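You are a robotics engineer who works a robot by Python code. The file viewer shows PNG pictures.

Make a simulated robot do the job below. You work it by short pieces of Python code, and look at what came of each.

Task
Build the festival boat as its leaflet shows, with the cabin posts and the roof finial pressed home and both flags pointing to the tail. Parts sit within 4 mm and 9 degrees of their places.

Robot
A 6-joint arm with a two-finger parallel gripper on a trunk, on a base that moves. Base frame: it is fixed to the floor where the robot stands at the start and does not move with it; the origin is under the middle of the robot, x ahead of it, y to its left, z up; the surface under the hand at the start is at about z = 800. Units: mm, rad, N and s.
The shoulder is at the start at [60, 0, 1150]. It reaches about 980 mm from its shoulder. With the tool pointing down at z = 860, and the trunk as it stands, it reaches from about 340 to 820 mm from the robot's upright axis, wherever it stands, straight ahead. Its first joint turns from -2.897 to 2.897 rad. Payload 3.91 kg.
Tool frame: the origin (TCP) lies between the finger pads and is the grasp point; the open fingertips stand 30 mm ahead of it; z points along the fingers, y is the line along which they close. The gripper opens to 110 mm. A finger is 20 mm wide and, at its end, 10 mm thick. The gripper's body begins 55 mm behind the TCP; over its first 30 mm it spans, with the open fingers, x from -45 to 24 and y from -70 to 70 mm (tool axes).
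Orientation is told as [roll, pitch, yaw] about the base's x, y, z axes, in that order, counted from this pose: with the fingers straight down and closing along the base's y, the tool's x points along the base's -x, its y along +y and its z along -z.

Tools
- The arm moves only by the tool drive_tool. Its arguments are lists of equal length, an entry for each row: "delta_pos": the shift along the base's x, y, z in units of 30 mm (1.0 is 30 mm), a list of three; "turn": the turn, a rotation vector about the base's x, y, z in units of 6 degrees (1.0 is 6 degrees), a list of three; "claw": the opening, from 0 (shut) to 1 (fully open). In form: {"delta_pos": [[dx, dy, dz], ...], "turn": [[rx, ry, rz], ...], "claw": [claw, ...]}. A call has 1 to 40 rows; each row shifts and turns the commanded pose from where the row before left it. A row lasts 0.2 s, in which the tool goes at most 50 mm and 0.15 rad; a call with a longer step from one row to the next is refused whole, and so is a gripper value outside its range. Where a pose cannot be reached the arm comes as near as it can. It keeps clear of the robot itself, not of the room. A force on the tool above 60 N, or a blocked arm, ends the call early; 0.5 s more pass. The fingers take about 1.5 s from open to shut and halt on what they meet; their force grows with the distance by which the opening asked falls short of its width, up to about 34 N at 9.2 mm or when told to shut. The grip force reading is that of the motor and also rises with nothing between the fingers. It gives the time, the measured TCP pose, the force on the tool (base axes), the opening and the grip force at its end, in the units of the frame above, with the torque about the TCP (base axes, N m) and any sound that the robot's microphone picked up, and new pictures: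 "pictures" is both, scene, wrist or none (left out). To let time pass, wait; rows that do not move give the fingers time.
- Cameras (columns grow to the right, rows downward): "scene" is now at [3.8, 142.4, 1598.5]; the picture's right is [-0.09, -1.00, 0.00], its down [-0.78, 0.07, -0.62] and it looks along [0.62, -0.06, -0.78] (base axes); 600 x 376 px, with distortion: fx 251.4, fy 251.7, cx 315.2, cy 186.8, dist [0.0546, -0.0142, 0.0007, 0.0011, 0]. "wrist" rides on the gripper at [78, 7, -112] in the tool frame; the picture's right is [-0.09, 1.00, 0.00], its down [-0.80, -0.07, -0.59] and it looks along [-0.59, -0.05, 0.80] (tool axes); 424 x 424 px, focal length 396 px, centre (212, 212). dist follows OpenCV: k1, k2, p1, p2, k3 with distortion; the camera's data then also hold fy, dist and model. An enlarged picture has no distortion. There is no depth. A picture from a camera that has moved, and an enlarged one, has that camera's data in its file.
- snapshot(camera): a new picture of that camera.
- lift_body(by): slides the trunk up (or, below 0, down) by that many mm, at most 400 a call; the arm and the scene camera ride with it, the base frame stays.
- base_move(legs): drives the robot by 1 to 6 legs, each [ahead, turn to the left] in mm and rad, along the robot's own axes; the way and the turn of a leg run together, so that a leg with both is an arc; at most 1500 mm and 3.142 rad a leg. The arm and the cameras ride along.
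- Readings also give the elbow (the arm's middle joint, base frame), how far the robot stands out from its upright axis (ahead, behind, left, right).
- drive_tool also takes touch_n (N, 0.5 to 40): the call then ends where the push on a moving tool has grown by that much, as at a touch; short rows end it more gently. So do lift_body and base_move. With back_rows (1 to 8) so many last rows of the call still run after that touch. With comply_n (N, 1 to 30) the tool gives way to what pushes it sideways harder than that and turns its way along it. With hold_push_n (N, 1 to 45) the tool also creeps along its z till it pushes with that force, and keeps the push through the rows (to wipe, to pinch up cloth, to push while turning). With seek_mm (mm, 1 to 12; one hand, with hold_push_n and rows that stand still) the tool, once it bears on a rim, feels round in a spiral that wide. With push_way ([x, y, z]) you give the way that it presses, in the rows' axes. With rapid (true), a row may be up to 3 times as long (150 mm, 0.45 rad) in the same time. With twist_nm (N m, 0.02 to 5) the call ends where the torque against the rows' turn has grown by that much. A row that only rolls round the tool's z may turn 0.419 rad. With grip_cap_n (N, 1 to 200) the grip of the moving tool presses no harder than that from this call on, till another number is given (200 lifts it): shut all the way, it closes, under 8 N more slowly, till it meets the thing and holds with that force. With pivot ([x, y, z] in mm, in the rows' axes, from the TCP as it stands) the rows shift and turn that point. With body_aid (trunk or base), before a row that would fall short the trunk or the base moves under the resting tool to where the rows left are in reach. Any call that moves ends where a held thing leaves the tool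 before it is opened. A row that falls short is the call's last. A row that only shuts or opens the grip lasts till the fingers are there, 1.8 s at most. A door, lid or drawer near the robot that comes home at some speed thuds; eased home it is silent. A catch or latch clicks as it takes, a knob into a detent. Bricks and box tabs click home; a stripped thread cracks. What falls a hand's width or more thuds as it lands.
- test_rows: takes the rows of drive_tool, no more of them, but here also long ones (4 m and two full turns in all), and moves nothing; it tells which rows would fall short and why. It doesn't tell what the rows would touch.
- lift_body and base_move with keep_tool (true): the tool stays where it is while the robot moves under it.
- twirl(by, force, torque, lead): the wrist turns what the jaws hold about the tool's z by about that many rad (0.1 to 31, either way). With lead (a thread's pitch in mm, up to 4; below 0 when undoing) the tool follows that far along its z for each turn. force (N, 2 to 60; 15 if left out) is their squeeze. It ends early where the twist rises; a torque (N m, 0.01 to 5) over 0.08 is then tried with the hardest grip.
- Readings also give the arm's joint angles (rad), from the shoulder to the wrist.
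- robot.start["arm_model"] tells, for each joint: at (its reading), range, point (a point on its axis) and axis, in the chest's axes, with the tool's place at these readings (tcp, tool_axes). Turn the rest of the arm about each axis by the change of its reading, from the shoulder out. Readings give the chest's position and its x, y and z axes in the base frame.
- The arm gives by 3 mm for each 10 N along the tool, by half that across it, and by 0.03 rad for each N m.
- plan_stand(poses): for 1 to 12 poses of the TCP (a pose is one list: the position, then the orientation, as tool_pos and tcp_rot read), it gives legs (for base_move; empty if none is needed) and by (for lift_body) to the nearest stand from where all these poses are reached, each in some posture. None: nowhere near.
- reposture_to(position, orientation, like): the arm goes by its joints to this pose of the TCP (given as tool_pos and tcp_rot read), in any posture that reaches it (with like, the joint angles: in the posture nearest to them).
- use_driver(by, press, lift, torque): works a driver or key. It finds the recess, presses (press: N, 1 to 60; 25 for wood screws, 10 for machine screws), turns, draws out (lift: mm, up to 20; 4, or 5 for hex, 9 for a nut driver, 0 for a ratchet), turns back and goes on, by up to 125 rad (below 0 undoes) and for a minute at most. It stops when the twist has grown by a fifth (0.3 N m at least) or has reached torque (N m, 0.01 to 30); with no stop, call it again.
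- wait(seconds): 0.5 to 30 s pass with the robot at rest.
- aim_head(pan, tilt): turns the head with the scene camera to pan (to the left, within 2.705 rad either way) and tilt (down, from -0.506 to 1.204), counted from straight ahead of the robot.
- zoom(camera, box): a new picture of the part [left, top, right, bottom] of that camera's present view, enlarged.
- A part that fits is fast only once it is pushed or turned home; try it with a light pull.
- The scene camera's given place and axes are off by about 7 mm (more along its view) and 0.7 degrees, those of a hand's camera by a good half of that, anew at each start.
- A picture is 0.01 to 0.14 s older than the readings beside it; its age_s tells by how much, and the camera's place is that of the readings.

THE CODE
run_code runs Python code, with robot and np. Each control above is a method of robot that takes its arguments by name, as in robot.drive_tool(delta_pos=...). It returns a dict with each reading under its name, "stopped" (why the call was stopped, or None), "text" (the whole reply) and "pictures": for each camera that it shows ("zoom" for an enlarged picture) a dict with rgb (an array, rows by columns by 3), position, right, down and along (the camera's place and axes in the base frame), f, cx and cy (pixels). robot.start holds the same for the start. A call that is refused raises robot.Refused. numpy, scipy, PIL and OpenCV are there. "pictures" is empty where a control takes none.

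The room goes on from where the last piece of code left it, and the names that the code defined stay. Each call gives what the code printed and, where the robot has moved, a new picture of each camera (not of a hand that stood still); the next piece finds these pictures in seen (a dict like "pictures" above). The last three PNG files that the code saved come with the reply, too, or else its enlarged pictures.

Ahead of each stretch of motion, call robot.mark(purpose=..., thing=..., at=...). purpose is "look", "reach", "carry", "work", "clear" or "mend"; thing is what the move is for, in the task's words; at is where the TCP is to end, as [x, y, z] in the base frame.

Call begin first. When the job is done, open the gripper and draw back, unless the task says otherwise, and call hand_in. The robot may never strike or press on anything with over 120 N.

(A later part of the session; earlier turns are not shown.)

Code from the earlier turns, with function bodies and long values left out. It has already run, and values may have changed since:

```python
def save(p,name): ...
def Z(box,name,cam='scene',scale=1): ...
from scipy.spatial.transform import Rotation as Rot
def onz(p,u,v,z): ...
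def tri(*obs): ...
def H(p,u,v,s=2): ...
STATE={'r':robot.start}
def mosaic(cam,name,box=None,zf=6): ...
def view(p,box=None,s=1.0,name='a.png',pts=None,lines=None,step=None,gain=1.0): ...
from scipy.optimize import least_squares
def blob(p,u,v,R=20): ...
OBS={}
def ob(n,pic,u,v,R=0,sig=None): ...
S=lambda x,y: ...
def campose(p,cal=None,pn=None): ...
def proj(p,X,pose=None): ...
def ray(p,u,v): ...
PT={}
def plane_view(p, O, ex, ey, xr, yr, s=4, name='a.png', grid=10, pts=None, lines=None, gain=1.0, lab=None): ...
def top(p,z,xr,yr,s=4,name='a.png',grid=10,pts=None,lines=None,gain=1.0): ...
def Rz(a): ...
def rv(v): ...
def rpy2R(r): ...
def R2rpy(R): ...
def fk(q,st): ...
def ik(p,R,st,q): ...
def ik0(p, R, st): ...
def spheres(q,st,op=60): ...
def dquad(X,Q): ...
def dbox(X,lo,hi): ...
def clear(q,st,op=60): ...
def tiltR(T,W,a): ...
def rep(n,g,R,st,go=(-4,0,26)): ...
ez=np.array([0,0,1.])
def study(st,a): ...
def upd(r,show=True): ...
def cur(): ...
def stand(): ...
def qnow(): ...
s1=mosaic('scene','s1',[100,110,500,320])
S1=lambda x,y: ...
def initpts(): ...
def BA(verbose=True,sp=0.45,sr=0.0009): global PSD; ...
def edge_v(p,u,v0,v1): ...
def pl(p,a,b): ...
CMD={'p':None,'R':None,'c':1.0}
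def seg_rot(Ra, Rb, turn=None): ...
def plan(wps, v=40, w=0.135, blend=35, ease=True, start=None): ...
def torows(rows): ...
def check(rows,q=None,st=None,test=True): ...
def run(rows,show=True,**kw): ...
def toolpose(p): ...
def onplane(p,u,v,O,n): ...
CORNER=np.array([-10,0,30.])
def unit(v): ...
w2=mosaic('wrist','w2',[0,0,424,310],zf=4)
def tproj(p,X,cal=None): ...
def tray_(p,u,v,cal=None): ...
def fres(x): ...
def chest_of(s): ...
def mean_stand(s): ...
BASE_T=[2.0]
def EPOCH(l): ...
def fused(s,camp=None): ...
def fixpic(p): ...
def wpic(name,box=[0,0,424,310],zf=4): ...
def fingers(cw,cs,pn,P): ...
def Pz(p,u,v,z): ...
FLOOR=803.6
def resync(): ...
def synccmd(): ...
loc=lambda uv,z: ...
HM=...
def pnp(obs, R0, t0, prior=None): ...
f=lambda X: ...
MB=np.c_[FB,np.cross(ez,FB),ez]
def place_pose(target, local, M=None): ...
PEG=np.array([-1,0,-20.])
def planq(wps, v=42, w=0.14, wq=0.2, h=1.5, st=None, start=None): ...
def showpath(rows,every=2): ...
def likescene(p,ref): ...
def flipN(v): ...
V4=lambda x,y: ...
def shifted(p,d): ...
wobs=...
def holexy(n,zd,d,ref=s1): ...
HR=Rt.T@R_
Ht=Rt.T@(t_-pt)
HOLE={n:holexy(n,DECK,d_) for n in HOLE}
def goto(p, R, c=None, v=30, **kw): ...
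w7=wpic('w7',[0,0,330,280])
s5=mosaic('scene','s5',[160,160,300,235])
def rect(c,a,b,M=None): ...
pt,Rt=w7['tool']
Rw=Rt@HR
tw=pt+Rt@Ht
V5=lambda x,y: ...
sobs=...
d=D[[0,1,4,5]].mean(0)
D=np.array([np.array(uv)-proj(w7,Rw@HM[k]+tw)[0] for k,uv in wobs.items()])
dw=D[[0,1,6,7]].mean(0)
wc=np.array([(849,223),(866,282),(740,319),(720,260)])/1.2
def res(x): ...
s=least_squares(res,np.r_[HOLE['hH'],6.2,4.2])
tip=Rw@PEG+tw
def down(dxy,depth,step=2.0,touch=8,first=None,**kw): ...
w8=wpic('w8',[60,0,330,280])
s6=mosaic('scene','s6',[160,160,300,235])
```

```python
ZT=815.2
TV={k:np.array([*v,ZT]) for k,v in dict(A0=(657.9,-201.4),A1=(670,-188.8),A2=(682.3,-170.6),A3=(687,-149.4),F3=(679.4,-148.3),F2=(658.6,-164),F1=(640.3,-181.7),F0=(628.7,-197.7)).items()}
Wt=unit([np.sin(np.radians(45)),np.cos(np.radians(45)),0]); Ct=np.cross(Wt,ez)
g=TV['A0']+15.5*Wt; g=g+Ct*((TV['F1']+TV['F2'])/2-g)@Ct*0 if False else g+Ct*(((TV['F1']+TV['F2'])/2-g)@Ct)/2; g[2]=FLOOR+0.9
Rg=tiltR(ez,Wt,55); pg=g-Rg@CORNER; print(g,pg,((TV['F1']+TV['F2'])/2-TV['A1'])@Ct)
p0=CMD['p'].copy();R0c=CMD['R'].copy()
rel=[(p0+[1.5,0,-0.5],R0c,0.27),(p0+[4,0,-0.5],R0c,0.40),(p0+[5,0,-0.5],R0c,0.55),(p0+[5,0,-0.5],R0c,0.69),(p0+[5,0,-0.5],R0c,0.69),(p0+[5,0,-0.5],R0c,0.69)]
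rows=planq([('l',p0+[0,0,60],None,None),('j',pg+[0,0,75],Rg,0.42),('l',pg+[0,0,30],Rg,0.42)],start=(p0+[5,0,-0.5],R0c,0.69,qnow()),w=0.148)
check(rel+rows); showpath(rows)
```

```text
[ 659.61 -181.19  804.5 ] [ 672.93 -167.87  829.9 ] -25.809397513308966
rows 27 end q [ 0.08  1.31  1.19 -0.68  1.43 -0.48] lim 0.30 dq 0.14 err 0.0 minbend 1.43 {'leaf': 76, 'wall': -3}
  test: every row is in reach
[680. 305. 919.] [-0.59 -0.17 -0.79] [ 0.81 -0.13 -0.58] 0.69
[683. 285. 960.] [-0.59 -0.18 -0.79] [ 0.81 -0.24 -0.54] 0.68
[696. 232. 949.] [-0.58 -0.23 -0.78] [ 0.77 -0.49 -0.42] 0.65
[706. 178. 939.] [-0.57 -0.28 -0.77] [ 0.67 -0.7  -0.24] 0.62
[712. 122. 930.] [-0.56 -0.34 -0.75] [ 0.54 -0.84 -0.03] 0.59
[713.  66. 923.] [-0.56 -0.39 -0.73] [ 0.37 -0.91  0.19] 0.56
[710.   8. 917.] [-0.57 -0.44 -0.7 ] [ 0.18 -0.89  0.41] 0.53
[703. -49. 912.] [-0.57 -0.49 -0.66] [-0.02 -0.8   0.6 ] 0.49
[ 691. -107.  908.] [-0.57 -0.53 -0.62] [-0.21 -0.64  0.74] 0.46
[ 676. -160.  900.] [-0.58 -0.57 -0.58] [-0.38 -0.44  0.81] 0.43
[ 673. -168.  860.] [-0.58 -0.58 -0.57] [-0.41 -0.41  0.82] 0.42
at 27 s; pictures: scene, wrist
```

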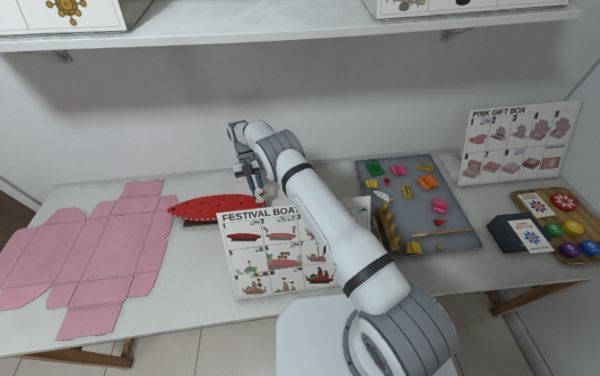

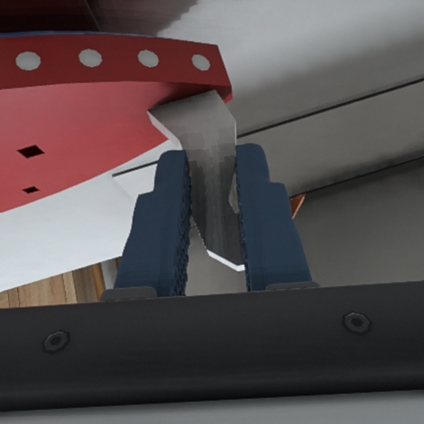

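```python
rows=planq([('l',p0+[0,0,85],None,None),('l',pg+[0,15,85],Rg,0.42),('l',pg+[0,0,28],Rg,0.42)],start=(p0+[5,0,-0.5],R0c,0.69,qnow()),w=0.148,h=1.2)
check(rel+rows); showpath(rows[:6],1)
robot.mark(purpose='clear',thing='swan head',at=(p0+[5,0,80]).tolist())
r=run(rel)
robot.mark(purpose='reach',thing='tail',at=pg.tolist())
r=run(rows)
w9=wpic('w9')
nm=[n for n in PT if PT[n][1]<-100 and PT[n][0]<900]
uv=proj(w9,np.array([PT[n] for n in nm])); print([(i,n) for i,n in enumerate(nm) if 0<uv[i,0]<1696 and 0<uv[i,1]<1240])
view(w9,None,1,'a.png',pts=uv)
```

```text
rows 28 end q [ 0.08  1.31  1.19 -0.68  1.43 -0.48] lim 0.29 dq 0.13 err 0.0 minbend 1.37 {'leaf': 76, 'wall': 18, 'shelf': 62}
  test: every row is in reach
[680. 305. 921.] [-0.59 -0.17 -0.79] [ 0.81 -0.13 -0.58] 0.69
[678. 305. 960.] [-0.59 -0.17 -0.79] [ 0.81 -0.13 -0.58] 0.69
[677. 296. 986.] [-0.58 -0.17 -0.79] [ 0.81 -0.17 -0.56] 0.68
[676. 271. 985.] [-0.56 -0.19 -0.8 ] [ 0.82 -0.29 -0.5 ] 0.67
[676. 244. 980.] [-0.54 -0.22 -0.81] [ 0.81 -0.41 -0.42] 0.65
[676. 218. 976.] [-0.52 -0.25 -0.82] [ 0.78 -0.52 -0.34] 0.64
t=28.9 stop: None | p [679.9 305.5 904.8] rpy [0.261, -0.615, 2.978] F [-0.8, 0.8, -0.7] M [0.02, -0.01, 0.01] open 76.4 gf 0.0
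    mean force: [-0.02, 0.07, -0.27] / joints allow a turn about the tool's z of: [5.585, -0.349]
   err p [-1.53  0.83  0.19] rot mrad [ 1.9   0.45 -2.17] q [-0.48  1.38  0.72  0.13  1.69 -2.61]
t=33.9 stop: None | p [ 670.5 -166.5  857.5] rpy [-0.002, 0.961, 0.781] F [0.2, 0.3, -0.2] M [-0.01, 0.0, 0.04] open 46.2 gf 0.0
    joints allow a turn about the tool's z of: [3.491, -2.443]
   err p [-2.43  1.37 -0.4 ] rot mrad [-1.57 -0.05 -2.76] q [ 0.07  1.31  1.2  -0.68  1.42 -0.47]
[(7, 't1'), (8, 't2'), (26, 'tailtip'), (27, 'headc'), (28, 't3'), (43, 'post4'), (47, 'fl2tip'), (48, 'headb'), (49, 'tailb'), (50, 'tailb0'), (51, 'racke')]
at 34 s; pictures: scene, wrist, a.png
```

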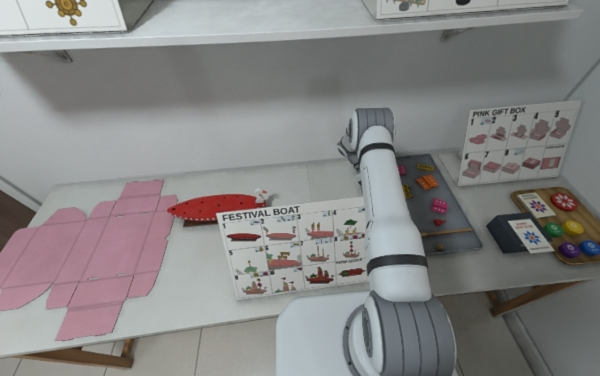

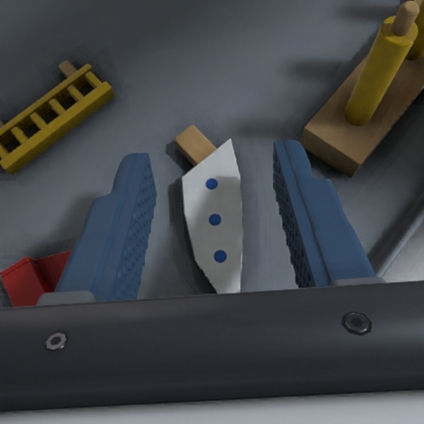

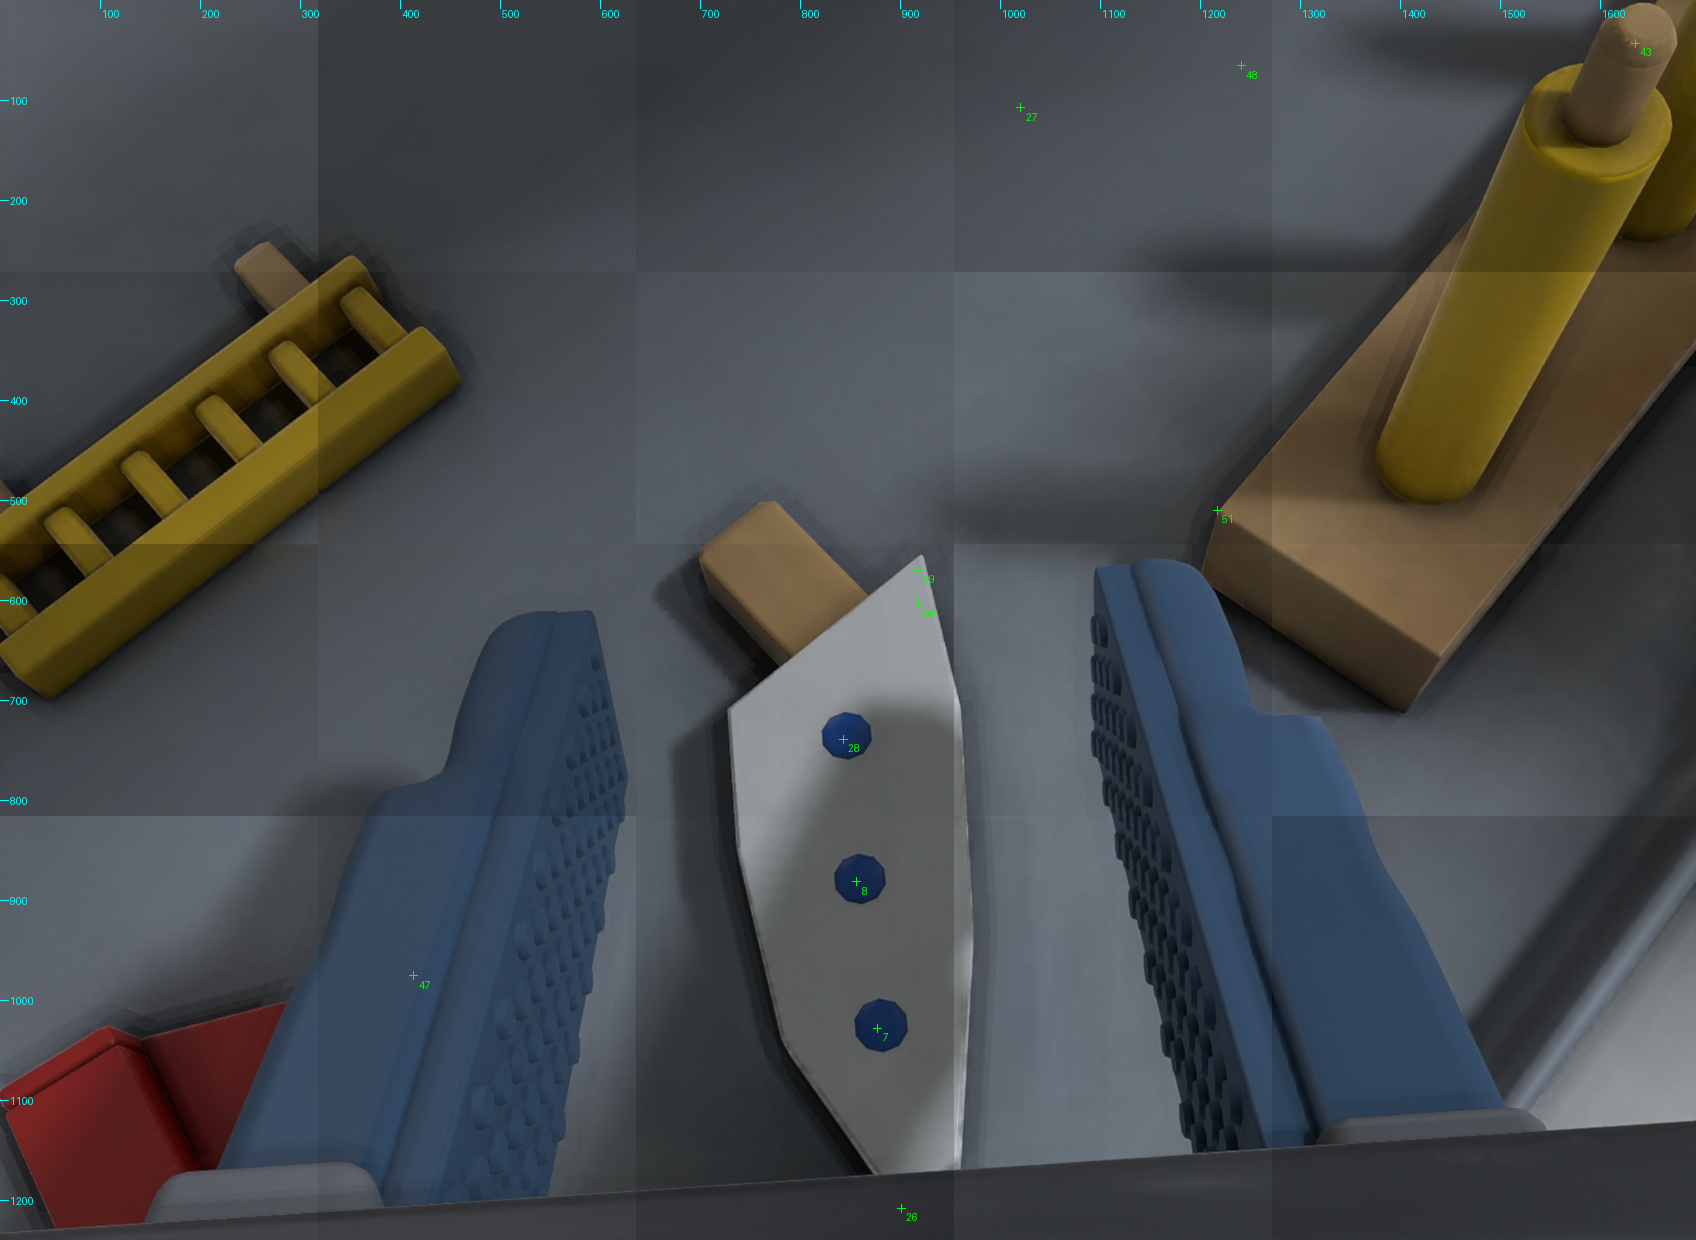

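```python
for n,w in dict(t1=(881,1025),t2=(860,879),t3=(846,735)).items(): ob(n,'w9',*w,R=36,sig=0.8)
ob('racke','w9',1218,512,sig=2); ob('post4','w9',1645,27,sig=4); ob('tailb','w9',922,555,sig=3)
BA(1,sp=0.7)
for n in ['t1','t2','t3','tailb','post4']: print(n,PT[n].round(1),PSD[n].round(1))
def rawpose(p): # drop the per-picture correction: poses as the robot reads them
    return campose(p,pn=np.zeros(6))
def Pzr(p,u,v,z):
    o,R=rawpose(p); d=R@np.array([(u-p['cx'])/p['f'],(v-p['cy'])/p['f'],1]); return o+d*(z-o[2])/d[2]
A0=Pzr(w9,729,709,ZT); Fm=(Pzr(w9,959,705,ZT)+Pzr(w9,972,940,ZT))/2; A1=Pzr(w9,738,850,ZT)
print(A0,A1,np.degrees(np.arctan2(*(A1-A0)[:2])),np.degrees(np.arctan2(*(Pzr(w9,972,940,ZT)-Pzr(w9,959,705,ZT))[:2])))
g=A0+15.5*Wt; g=g+Ct*((Fm-(A0+A1)/2)@Ct)/2; g[2]=FLOOR+1.0; pg=g-Rg@CORNER; print(g)
rows=goto(pg,Rg,v=12); r=run(rows,touch_n=4); print('corner',fused(r)[0]+fused(r)[1]@CORNER)
wA=wpic('wA',[100,40,330,310])
def close(cap=6):
    p,R=CMD['p'],CMD['R']
    if cap: r=run([(p,R,0.0)],grip_cap_n=cap,show=False)
    return run([(p,R,0.0),(p,R,0.0)],grip_cap_n=200)
r=close()
wB=wpic('wB',[100,40,330,310]); view(wA,None,1,'a.png');view(wB,None,1,'b.png')
```

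```text
wrist [-0.98 -3.12  5.22  6.09  3.56  4.02] +- [0.25 0.22 0.46 1.04 1.19 1.77]
scene [ 2.75  1.7  -1.98 -1.78 -6.78  2.94] +- [1.47 1.31 1.24 1.3  1.52 1.89]
w7 2 rms 0.03 [-0.01 -0.25 -0.08 -0.06 -0.02  0.06] []
w9 6 rms 0.36 [ 0.26 -0.06 -0.02 -0.06 -0.07  0.04] []
t1 [ 674.6 -163.3  815.1] [0.5 0.4 0.7]
t2 [ 663.7 -175.9  815.1] [0.4 0.4 0.7]
t3 [ 651.9 -188.4  815.1] [0.4 0.4 0.7]
tailb [ 628.9 -197.1  814.8] [0.5 0.4 0.7]
post4 [ 583.9 -158.4  880.4] [0.5 0.4 0.7]
[ 657.9  -201.09  815.2 ] [ 669.8  -188.56  815.2 ] 43.506039795703664 46.6510047963362
[ 659.74 -181.01  804.6 ]
t=35.5 stop: None | p [ 672.7 -167.5  831. ] rpy [-0.003, 0.961, 0.783] F [0.0, 0.2, -0.4] M [-0.01, 0.0, 0.03] open 46.2 gf 0.1
    joints allow a turn about the tool's z of: [3.491, -2.443]
   err p [-2.59  1.86  0.8 ] rot mrad [-3.09 -1.39 -1.53] q [ 0.08  1.37  1.14 -0.68  1.42 -0.47]
corner [ 659.48 -180.82  804.94]
t=38.3 stop: None | p [ 672.3 -167.5  830.8] rpy [-0.001, 0.961, 0.786] F [-0.4, -0.5, 1.2] M [-0.01, -0.02, 0.01] open 25.1 gf 33.8
    mean force: [0.28, 0.22, -0.48] / joints allow a turn about the tool's z of: [3.491, -2.443]
   err p [-2.99  1.86  0.6 ] rot mrad [-2.28 -0.58 -0.17] q [ 0.08  1.37  1.14 -0.68  1.42 -0.47]
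at 38 s; pictures: scene, wrist, a.png, b.png
```

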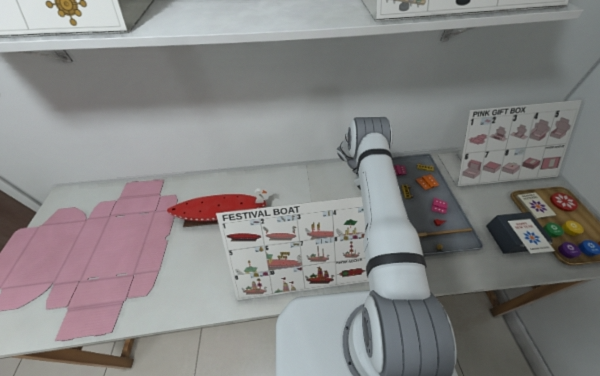

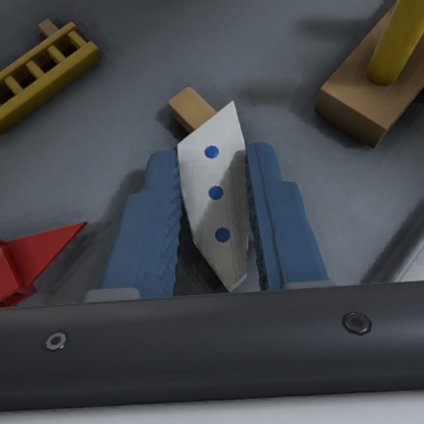

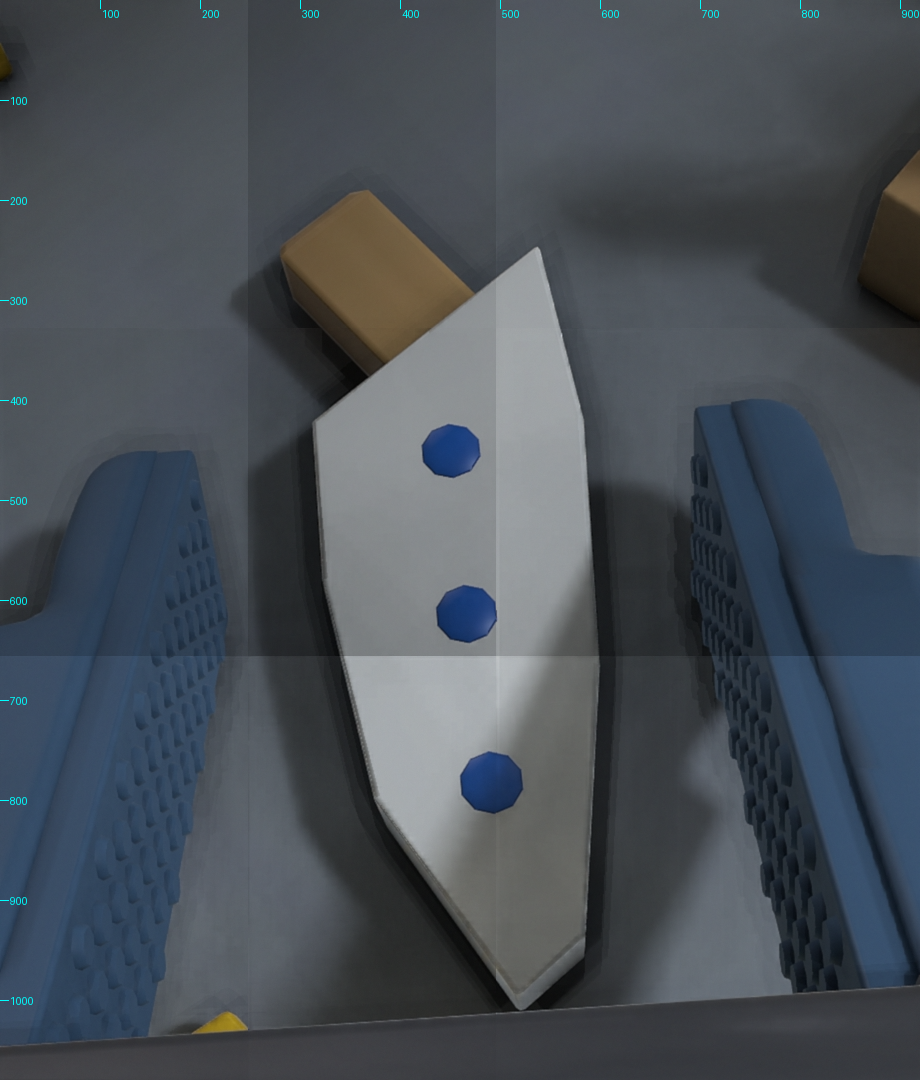

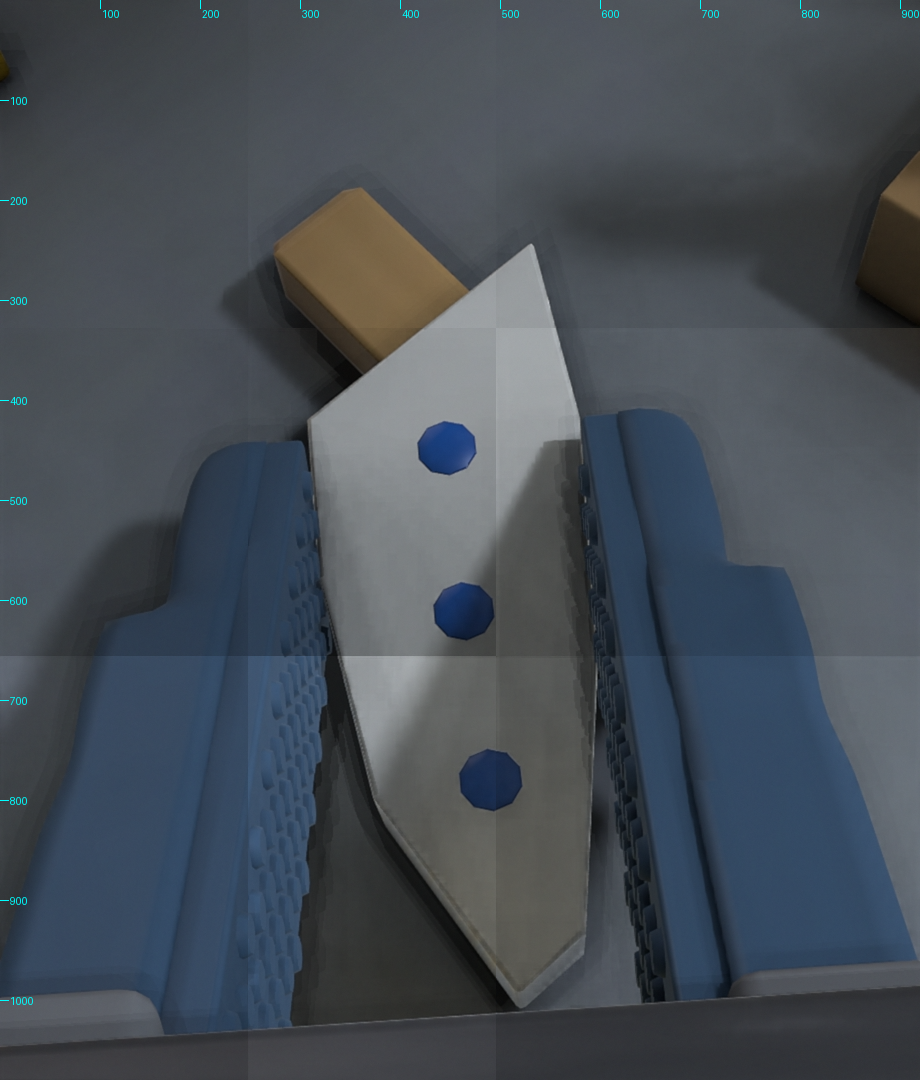

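```python
def Pl(p,uv,z): return Pzr(p,*uv,z)
a_,b_=Pl(wB,(532,244),ZT),Pl(wB,(309,419),ZT); Ft=unit(a_-b_); Ut=np.cross(Ft,ez); Mt=np.c_[Ft,np.cross(Ut,Ft),Ut]
pf0,pa0=Pl(wB,(469,291),ZT-2),Pl(wB,(383,358),ZT-2)
Ot=(pf0+pa0)/2; Ot=Ot+Ut*((a_-Ot)@Ut); Ot[2]=ZT-5.8
loc=lambda uv,z:Mt.T@(Pl(wB,uv,z)-Ot)
TM=dict(F0=loc((532,244),ZT),A0=loc((309,419),ZT),A2=loc((376,798),ZT),A3=loc((517,990),ZT),F3=loc((584,932),ZT),pf=loc((361,187),ZT-2),pa=loc((277,252),ZT-2),pf0=loc((469,291),ZT-2),pa0=loc((383,358),ZT-2))
for n,uv in dict(t3=(447,447),t2=(464,611),t1=(491,780)).items(): TM[n]=loc(blob(wB,*uv,R=40),ZT+.2)
print(Mt); print({k:v.round(1).tolist() for k,v in TM.items()})
pt,Rt=wB['tool']; HR=Rt.T@Mt; Ht=Rt.T@(Ot-pt); PEG=np.array([0,0,-20.])
resync()
stB=(87,480,0,1183.4)
pp,Rp=place_pose(HOLE['hT']+[0,0,30],PEG); qB,D=ik0(pp,Rp,stB); print(pp,qB,D,clear(qB,stB))
for qc in ([0.1,0.3,2.0,-0.3,1.2,-1.4],[0.1,0.35,1.8,-0.3,1.3,-1.4]):
    p_,R_,pts,_=fk(np.array(qc),stand()); print(p_,pts[4],pts[2],clear(np.array(qc),stand()),p_+R_@(Ht+HR@PEG))
```

```text
[[-0.99  0.    0.13]
 [ 0.13  0.    0.99]
 [ 0.    1.   -0.  ]]
{'F0': [13.4, 5.8, 0.0], 'A0': [-16.2, 5.8, 0.0], 'A2': [-36.0, 5.8, 34.4], 'A3': [-37.8, 5.8, 55.9], 'F3': [-30.0, 5.8, 55.9], 'pf': [5.7, 3.8, -18.8], 'pa': [-5.9, 3.8, -18.7], 'pf0': [5.8, 3.8, -1.3], 'pa0': [-5.8, 3.8, -1.3], 't3': [-8.3, 6.0, 11.9], 't2': [-18.2, 6.0, 26.1], 't1': [-27.1, 6.0, 40.1]}
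[671.7  642.83 935.09] [-0.39  1.23  1.05 -0.25  1.69 -2.46] 703.622691328793 {'leaf': np.float64(222.4377667063663), 'wall': np.float64(23.175134655495526), 'shelf': np.float64(109.48224678718523), 'leaf2': np.float64(1111.5747902315943)}
[ 527.95  -93.72 1150.75] [ 599.44  -44.13 1336.37] [ 299.78  -14.07 1554.63] {'leaf': np.float64(98.45538982603647), 'wall': np.float64(234.22464950056838), 'shelf': np.float64(38.993954263006245), 'leaf2': np.float64(465.58792479821426)} [ 517.1  -127.66 1095.65]
[ 583.88 -101.25 1187.7 ] [ 646.78  -48.88 1375.65] [ 318.04  -15.9  1546.45] {'leaf': np.float64(145.98620009497557), 'wall': np.float64(187.50169597218314), 'shelf': np.float64(-20.131207140958967), 'leaf2': np.float64(447.91550544874895)} [ 575.11 -136.25 1132.88]
at 38 s; pictures: none, as the robot has not moved
```

```python
qc=np.array([0.15,0.2,2.05,-0.3,1.2,-1.3]); p_,R_,pts,_=fk(qc,stand()); print(p_,pts[4],clear(qc,stand()),p_+R_@(Ht+HR@PEG))
rows=planq([('l',CMD['p']+[0,0,80],None,None),('q',qc,None,None)],w=0.148)
check(rows); showpath(rows,1)
```

```text
[ 505.01 -110.   1176.56] [ 569.64  -62.64 1365.26] {'leaf': np.float64(124.6785467808686), 'wall': np.float64(265.29766126350034), 'shelf': np.float64(48.34648622330256), 'leaf2': np.float64(469.0371993595872)} [ 493.33 -144.51 1121.98]
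rows 12 end q [ 0.15  0.2   2.05 -0.3   1.2  -1.3 ] lim 0.52 dq 0.12 err 0.0 minbend 1.20 {'wall': 37, 'shelf': 27}
  test: every row is in reach
[ 673. -167.  843.] [-0.58 -0.58 -0.57] [-0.4  -0.4   0.82] 0.0
[ 673. -167.  878.] [-0.58 -0.58 -0.57] [-0.4  -0.4   0.82] 0.0
[ 671. -166.  918.] [-0.58 -0.57 -0.59] [-0.4  -0.43  0.81] 0.0
[ 665. -163.  957.] [-0.56 -0.53 -0.63] [-0.39 -0.5   0.77] 0.0
[ 654. -159.  994.] [-0.54 -0.49 -0.68] [-0.38 -0.58  0.72] 0.0
[ 639. -154. 1031.] [-0.52 -0.45 -0.72] [-0.36 -0.65  0.67] 0.0
[ 620. -147. 1065.] [-0.49 -0.41 -0.77] [-0.35 -0.72  0.61] 0.0
[ 598. -140. 1097.] [-0.46 -0.37 -0.81] [-0.33 -0.78  0.54] 0.0
[ 572. -132. 1126.] [-0.42 -0.33 -0.85] [-0.3  -0.83  0.47] 0.0
[ 543. -123. 1151.] [-0.37 -0.28 -0.88] [-0.26 -0.88  0.39] 0.0
[ 516. -114. 1170.] [-0.33 -0.25 -0.91] [-0.23 -0.92  0.33] 0.0
[ 505. -110. 1177.] [-0.32 -0.23 -0.92] [-0.21 -0.93  0.31] 0.0
at 38 s; pictures: scene, wrist
```

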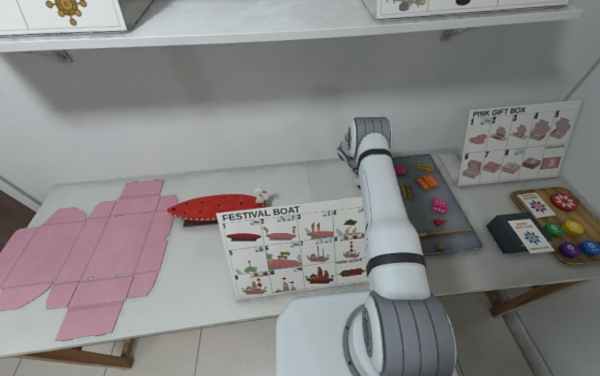

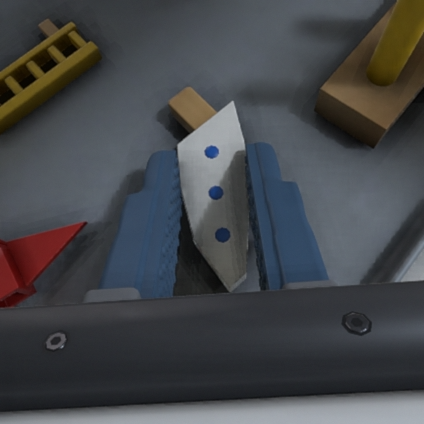

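```python
robot.mark(purpose='carry',thing='tail',at=[672,643,885])
r=run(rows)
s7=mosaic('scene','s7',[160,160,300,235]); likescene(s7,s1); view(s7,None,2,'c.png')
robot.mark(purpose='look',thing='floor behind the robot',at=cur()[0].tolist())
r=upd(robot.aim_head(pan=2.6,tilt=0.95),False); L1=mosaic('scene','L1',zf=2); view(L1,None,1,'a.png')
print(L1['position'],L1['along'])
top(L1,0,(-1400,600),(-1000,1400),0.5,'b.png',200)
```

```text
t=41.0 stop: None | p [ 504.9 -109.8 1175.7] rpy [0.26, 0.312, 1.344] F [-0.4, -0.8, -0.2] M [0.0, 0.04, -0.01] open 25.1 gf 33.1
    joints allow a turn about the tool's z of: [4.189, -1.571]
   err p [-0.11  0.2  -0.86] rot mrad [-0.43  2.14 -0.34] q [ 0.15  0.2   2.05 -0.3   1.2  -1.3 ]
[ -56.9  189.9 1628.5] [-0.5   0.3  -0.81]
at 44 s; pictures: scene, wrist, c.png, a.png, b.png
```

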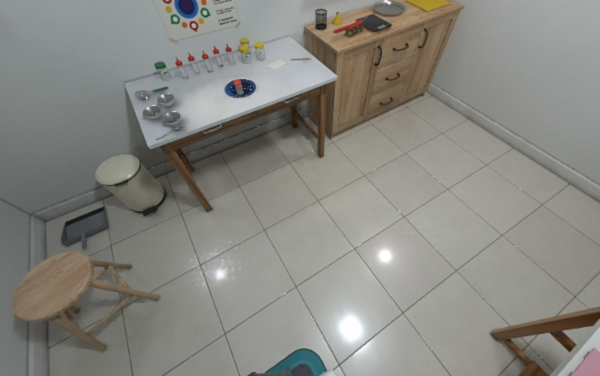

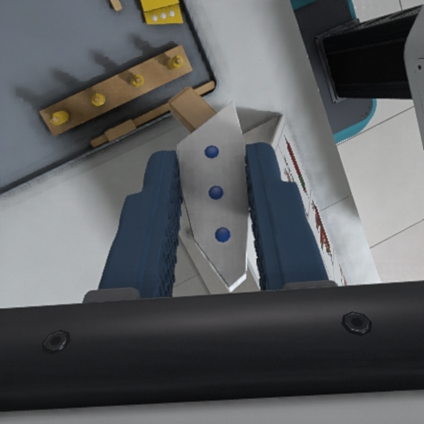

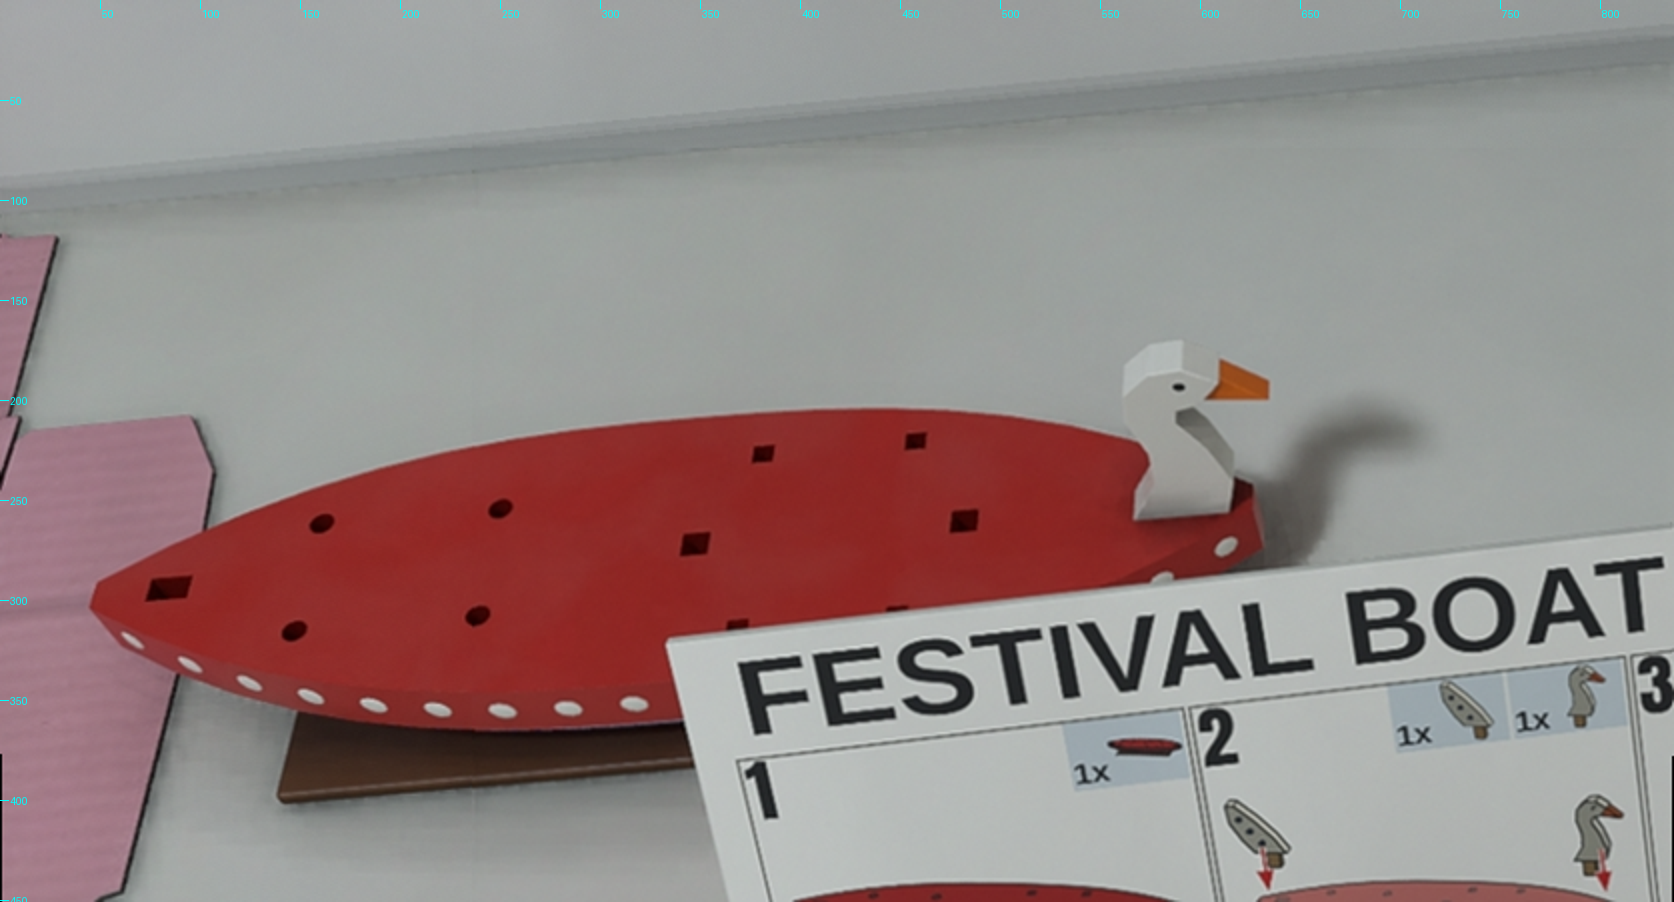

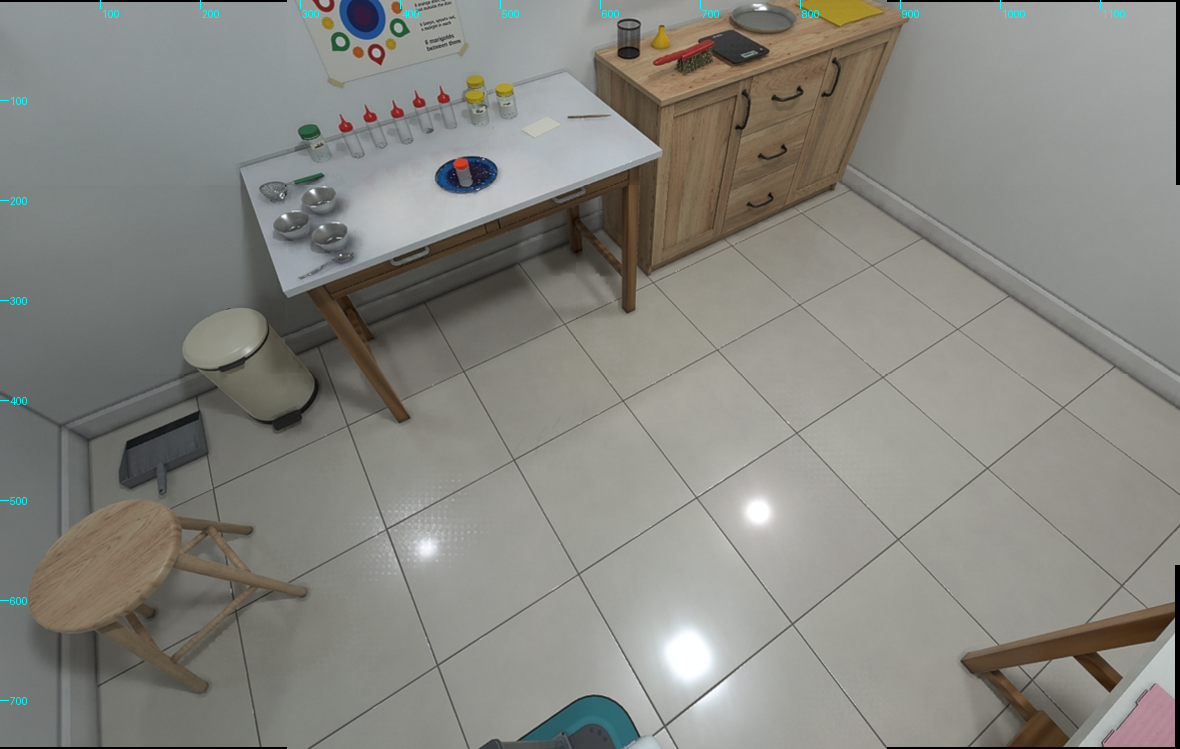

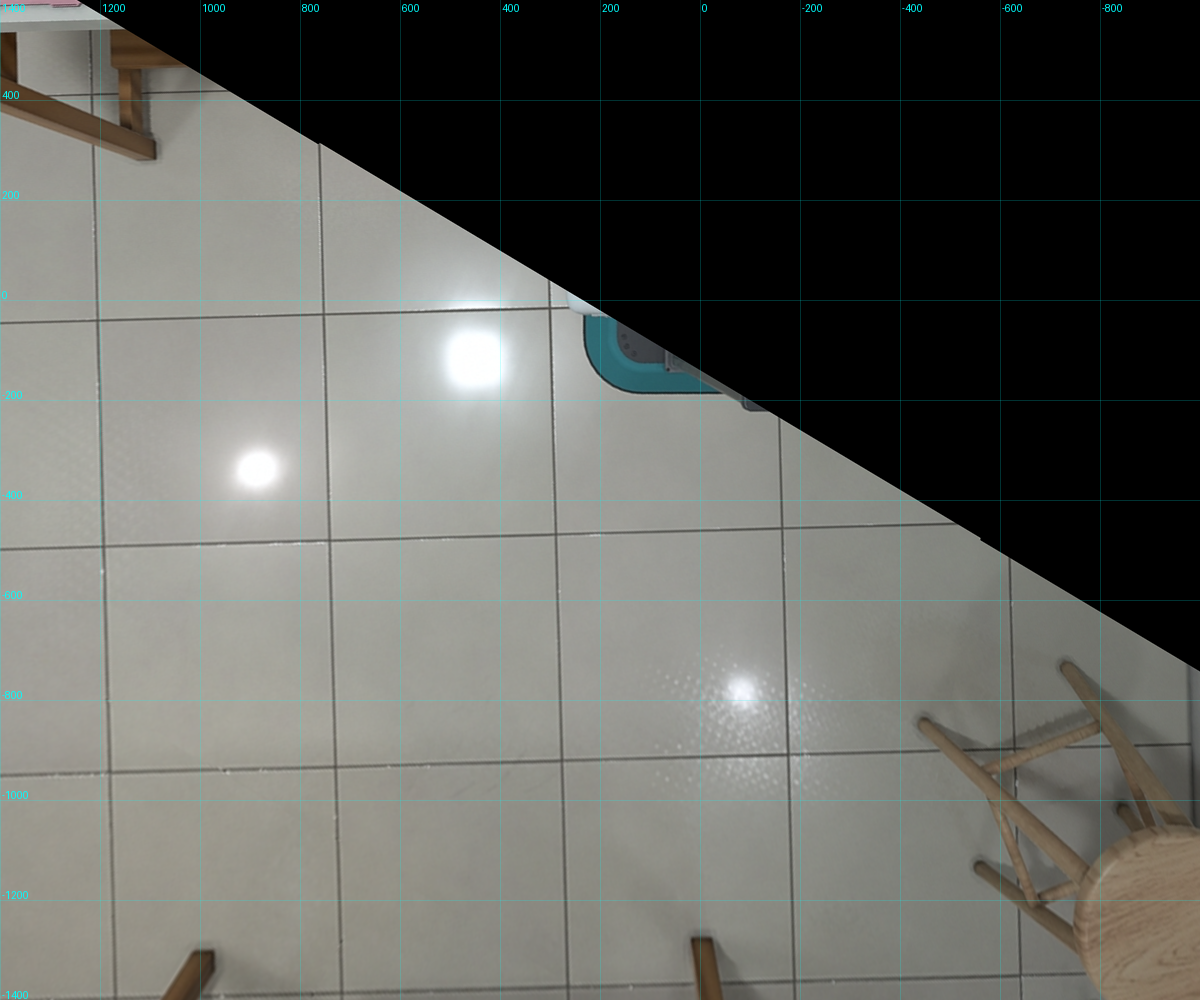

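```python
robot.mark(purpose='carry',thing='tail',at=[672,643,885])
r=upd(robot.aim_head(pan=-0.094,tilt=0.901),False)
BASE_T.append(r['time_s']+0.1)
r=upd(robot.base_move(legs=[[-377,-1.571],[-377,1.571]])); print(r['robot x, y, heading'],stand())
```

```text
t=55.1 stop: None | p [  26.8  364.8 1176.1] rpy [0.258, 0.31, 1.337] F [-0.2, -0.5, -0.3] M [0.02, -0.03, -0.01] open 25.1 gf 33.1
    cut short: leg 1, 2
[-395.2, 483.4, -0.012] (-392.3, 479.8, np.float64(-0.0129005744227744), 1183.4)
at 55 s; pictures: scene, wrist
```

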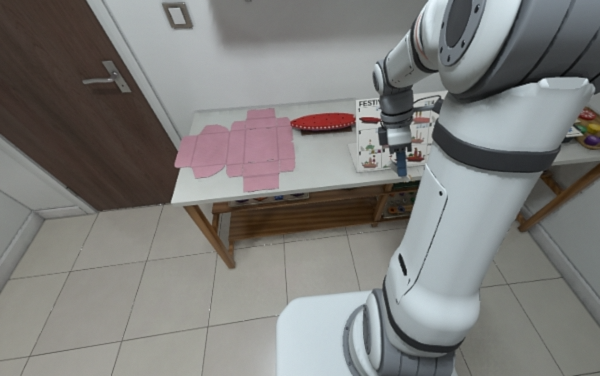

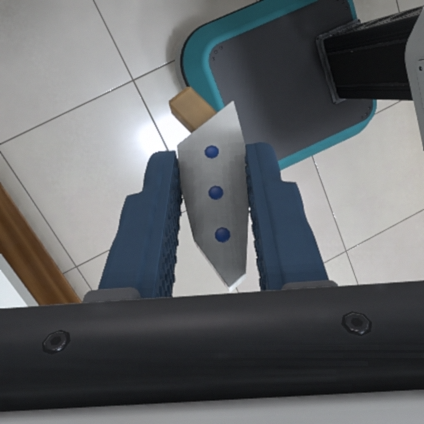

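```python
print(r['text'])
s8=mosaic('scene','s8',[160,90,460,290],zf=5); view(s8,None,1.1,'a.png',gain=1.4)
wC=wpic('wC',[120,0,424,220],zf=3); view(wC,None,1.5,'b.png',gain=1.8)
```

```text
time_s: 55.1
tool_pos: [26.8, 364.8, 1176.1]
tcp_rot: [0.258, 0.31, 1.337]
force: [-0.2, -0.5, -0.3]
moment: [0.02, -0.03, -0.01]
opening: 25.1
gripper_force: 33.1
joint angles: [0.148, 0.202, 0.0, 2.047, -0.298, 1.199, -1.306]
elbow: [-214.4, 459.4, 1566.7]
trunk travel left (down, up): [-609.0, 1.0]
robot x, y, heading: [-395.2, 483.4, -0.012]
stands out: [535.0, 260.0, 263.0, 263.0]
chest position: [-392.3, 479.8, 1183.4]
chest axes: [[0.9999, -0.0129, 0.0002], [0.0129, 0.9999, 0.0002], [-0.0002, -0.0002, 1.0]]
head pan, tilt: [-0.094, 0.899]
cut short: leg 1, 2
at 55 s; pictures: a.png, b.png
```

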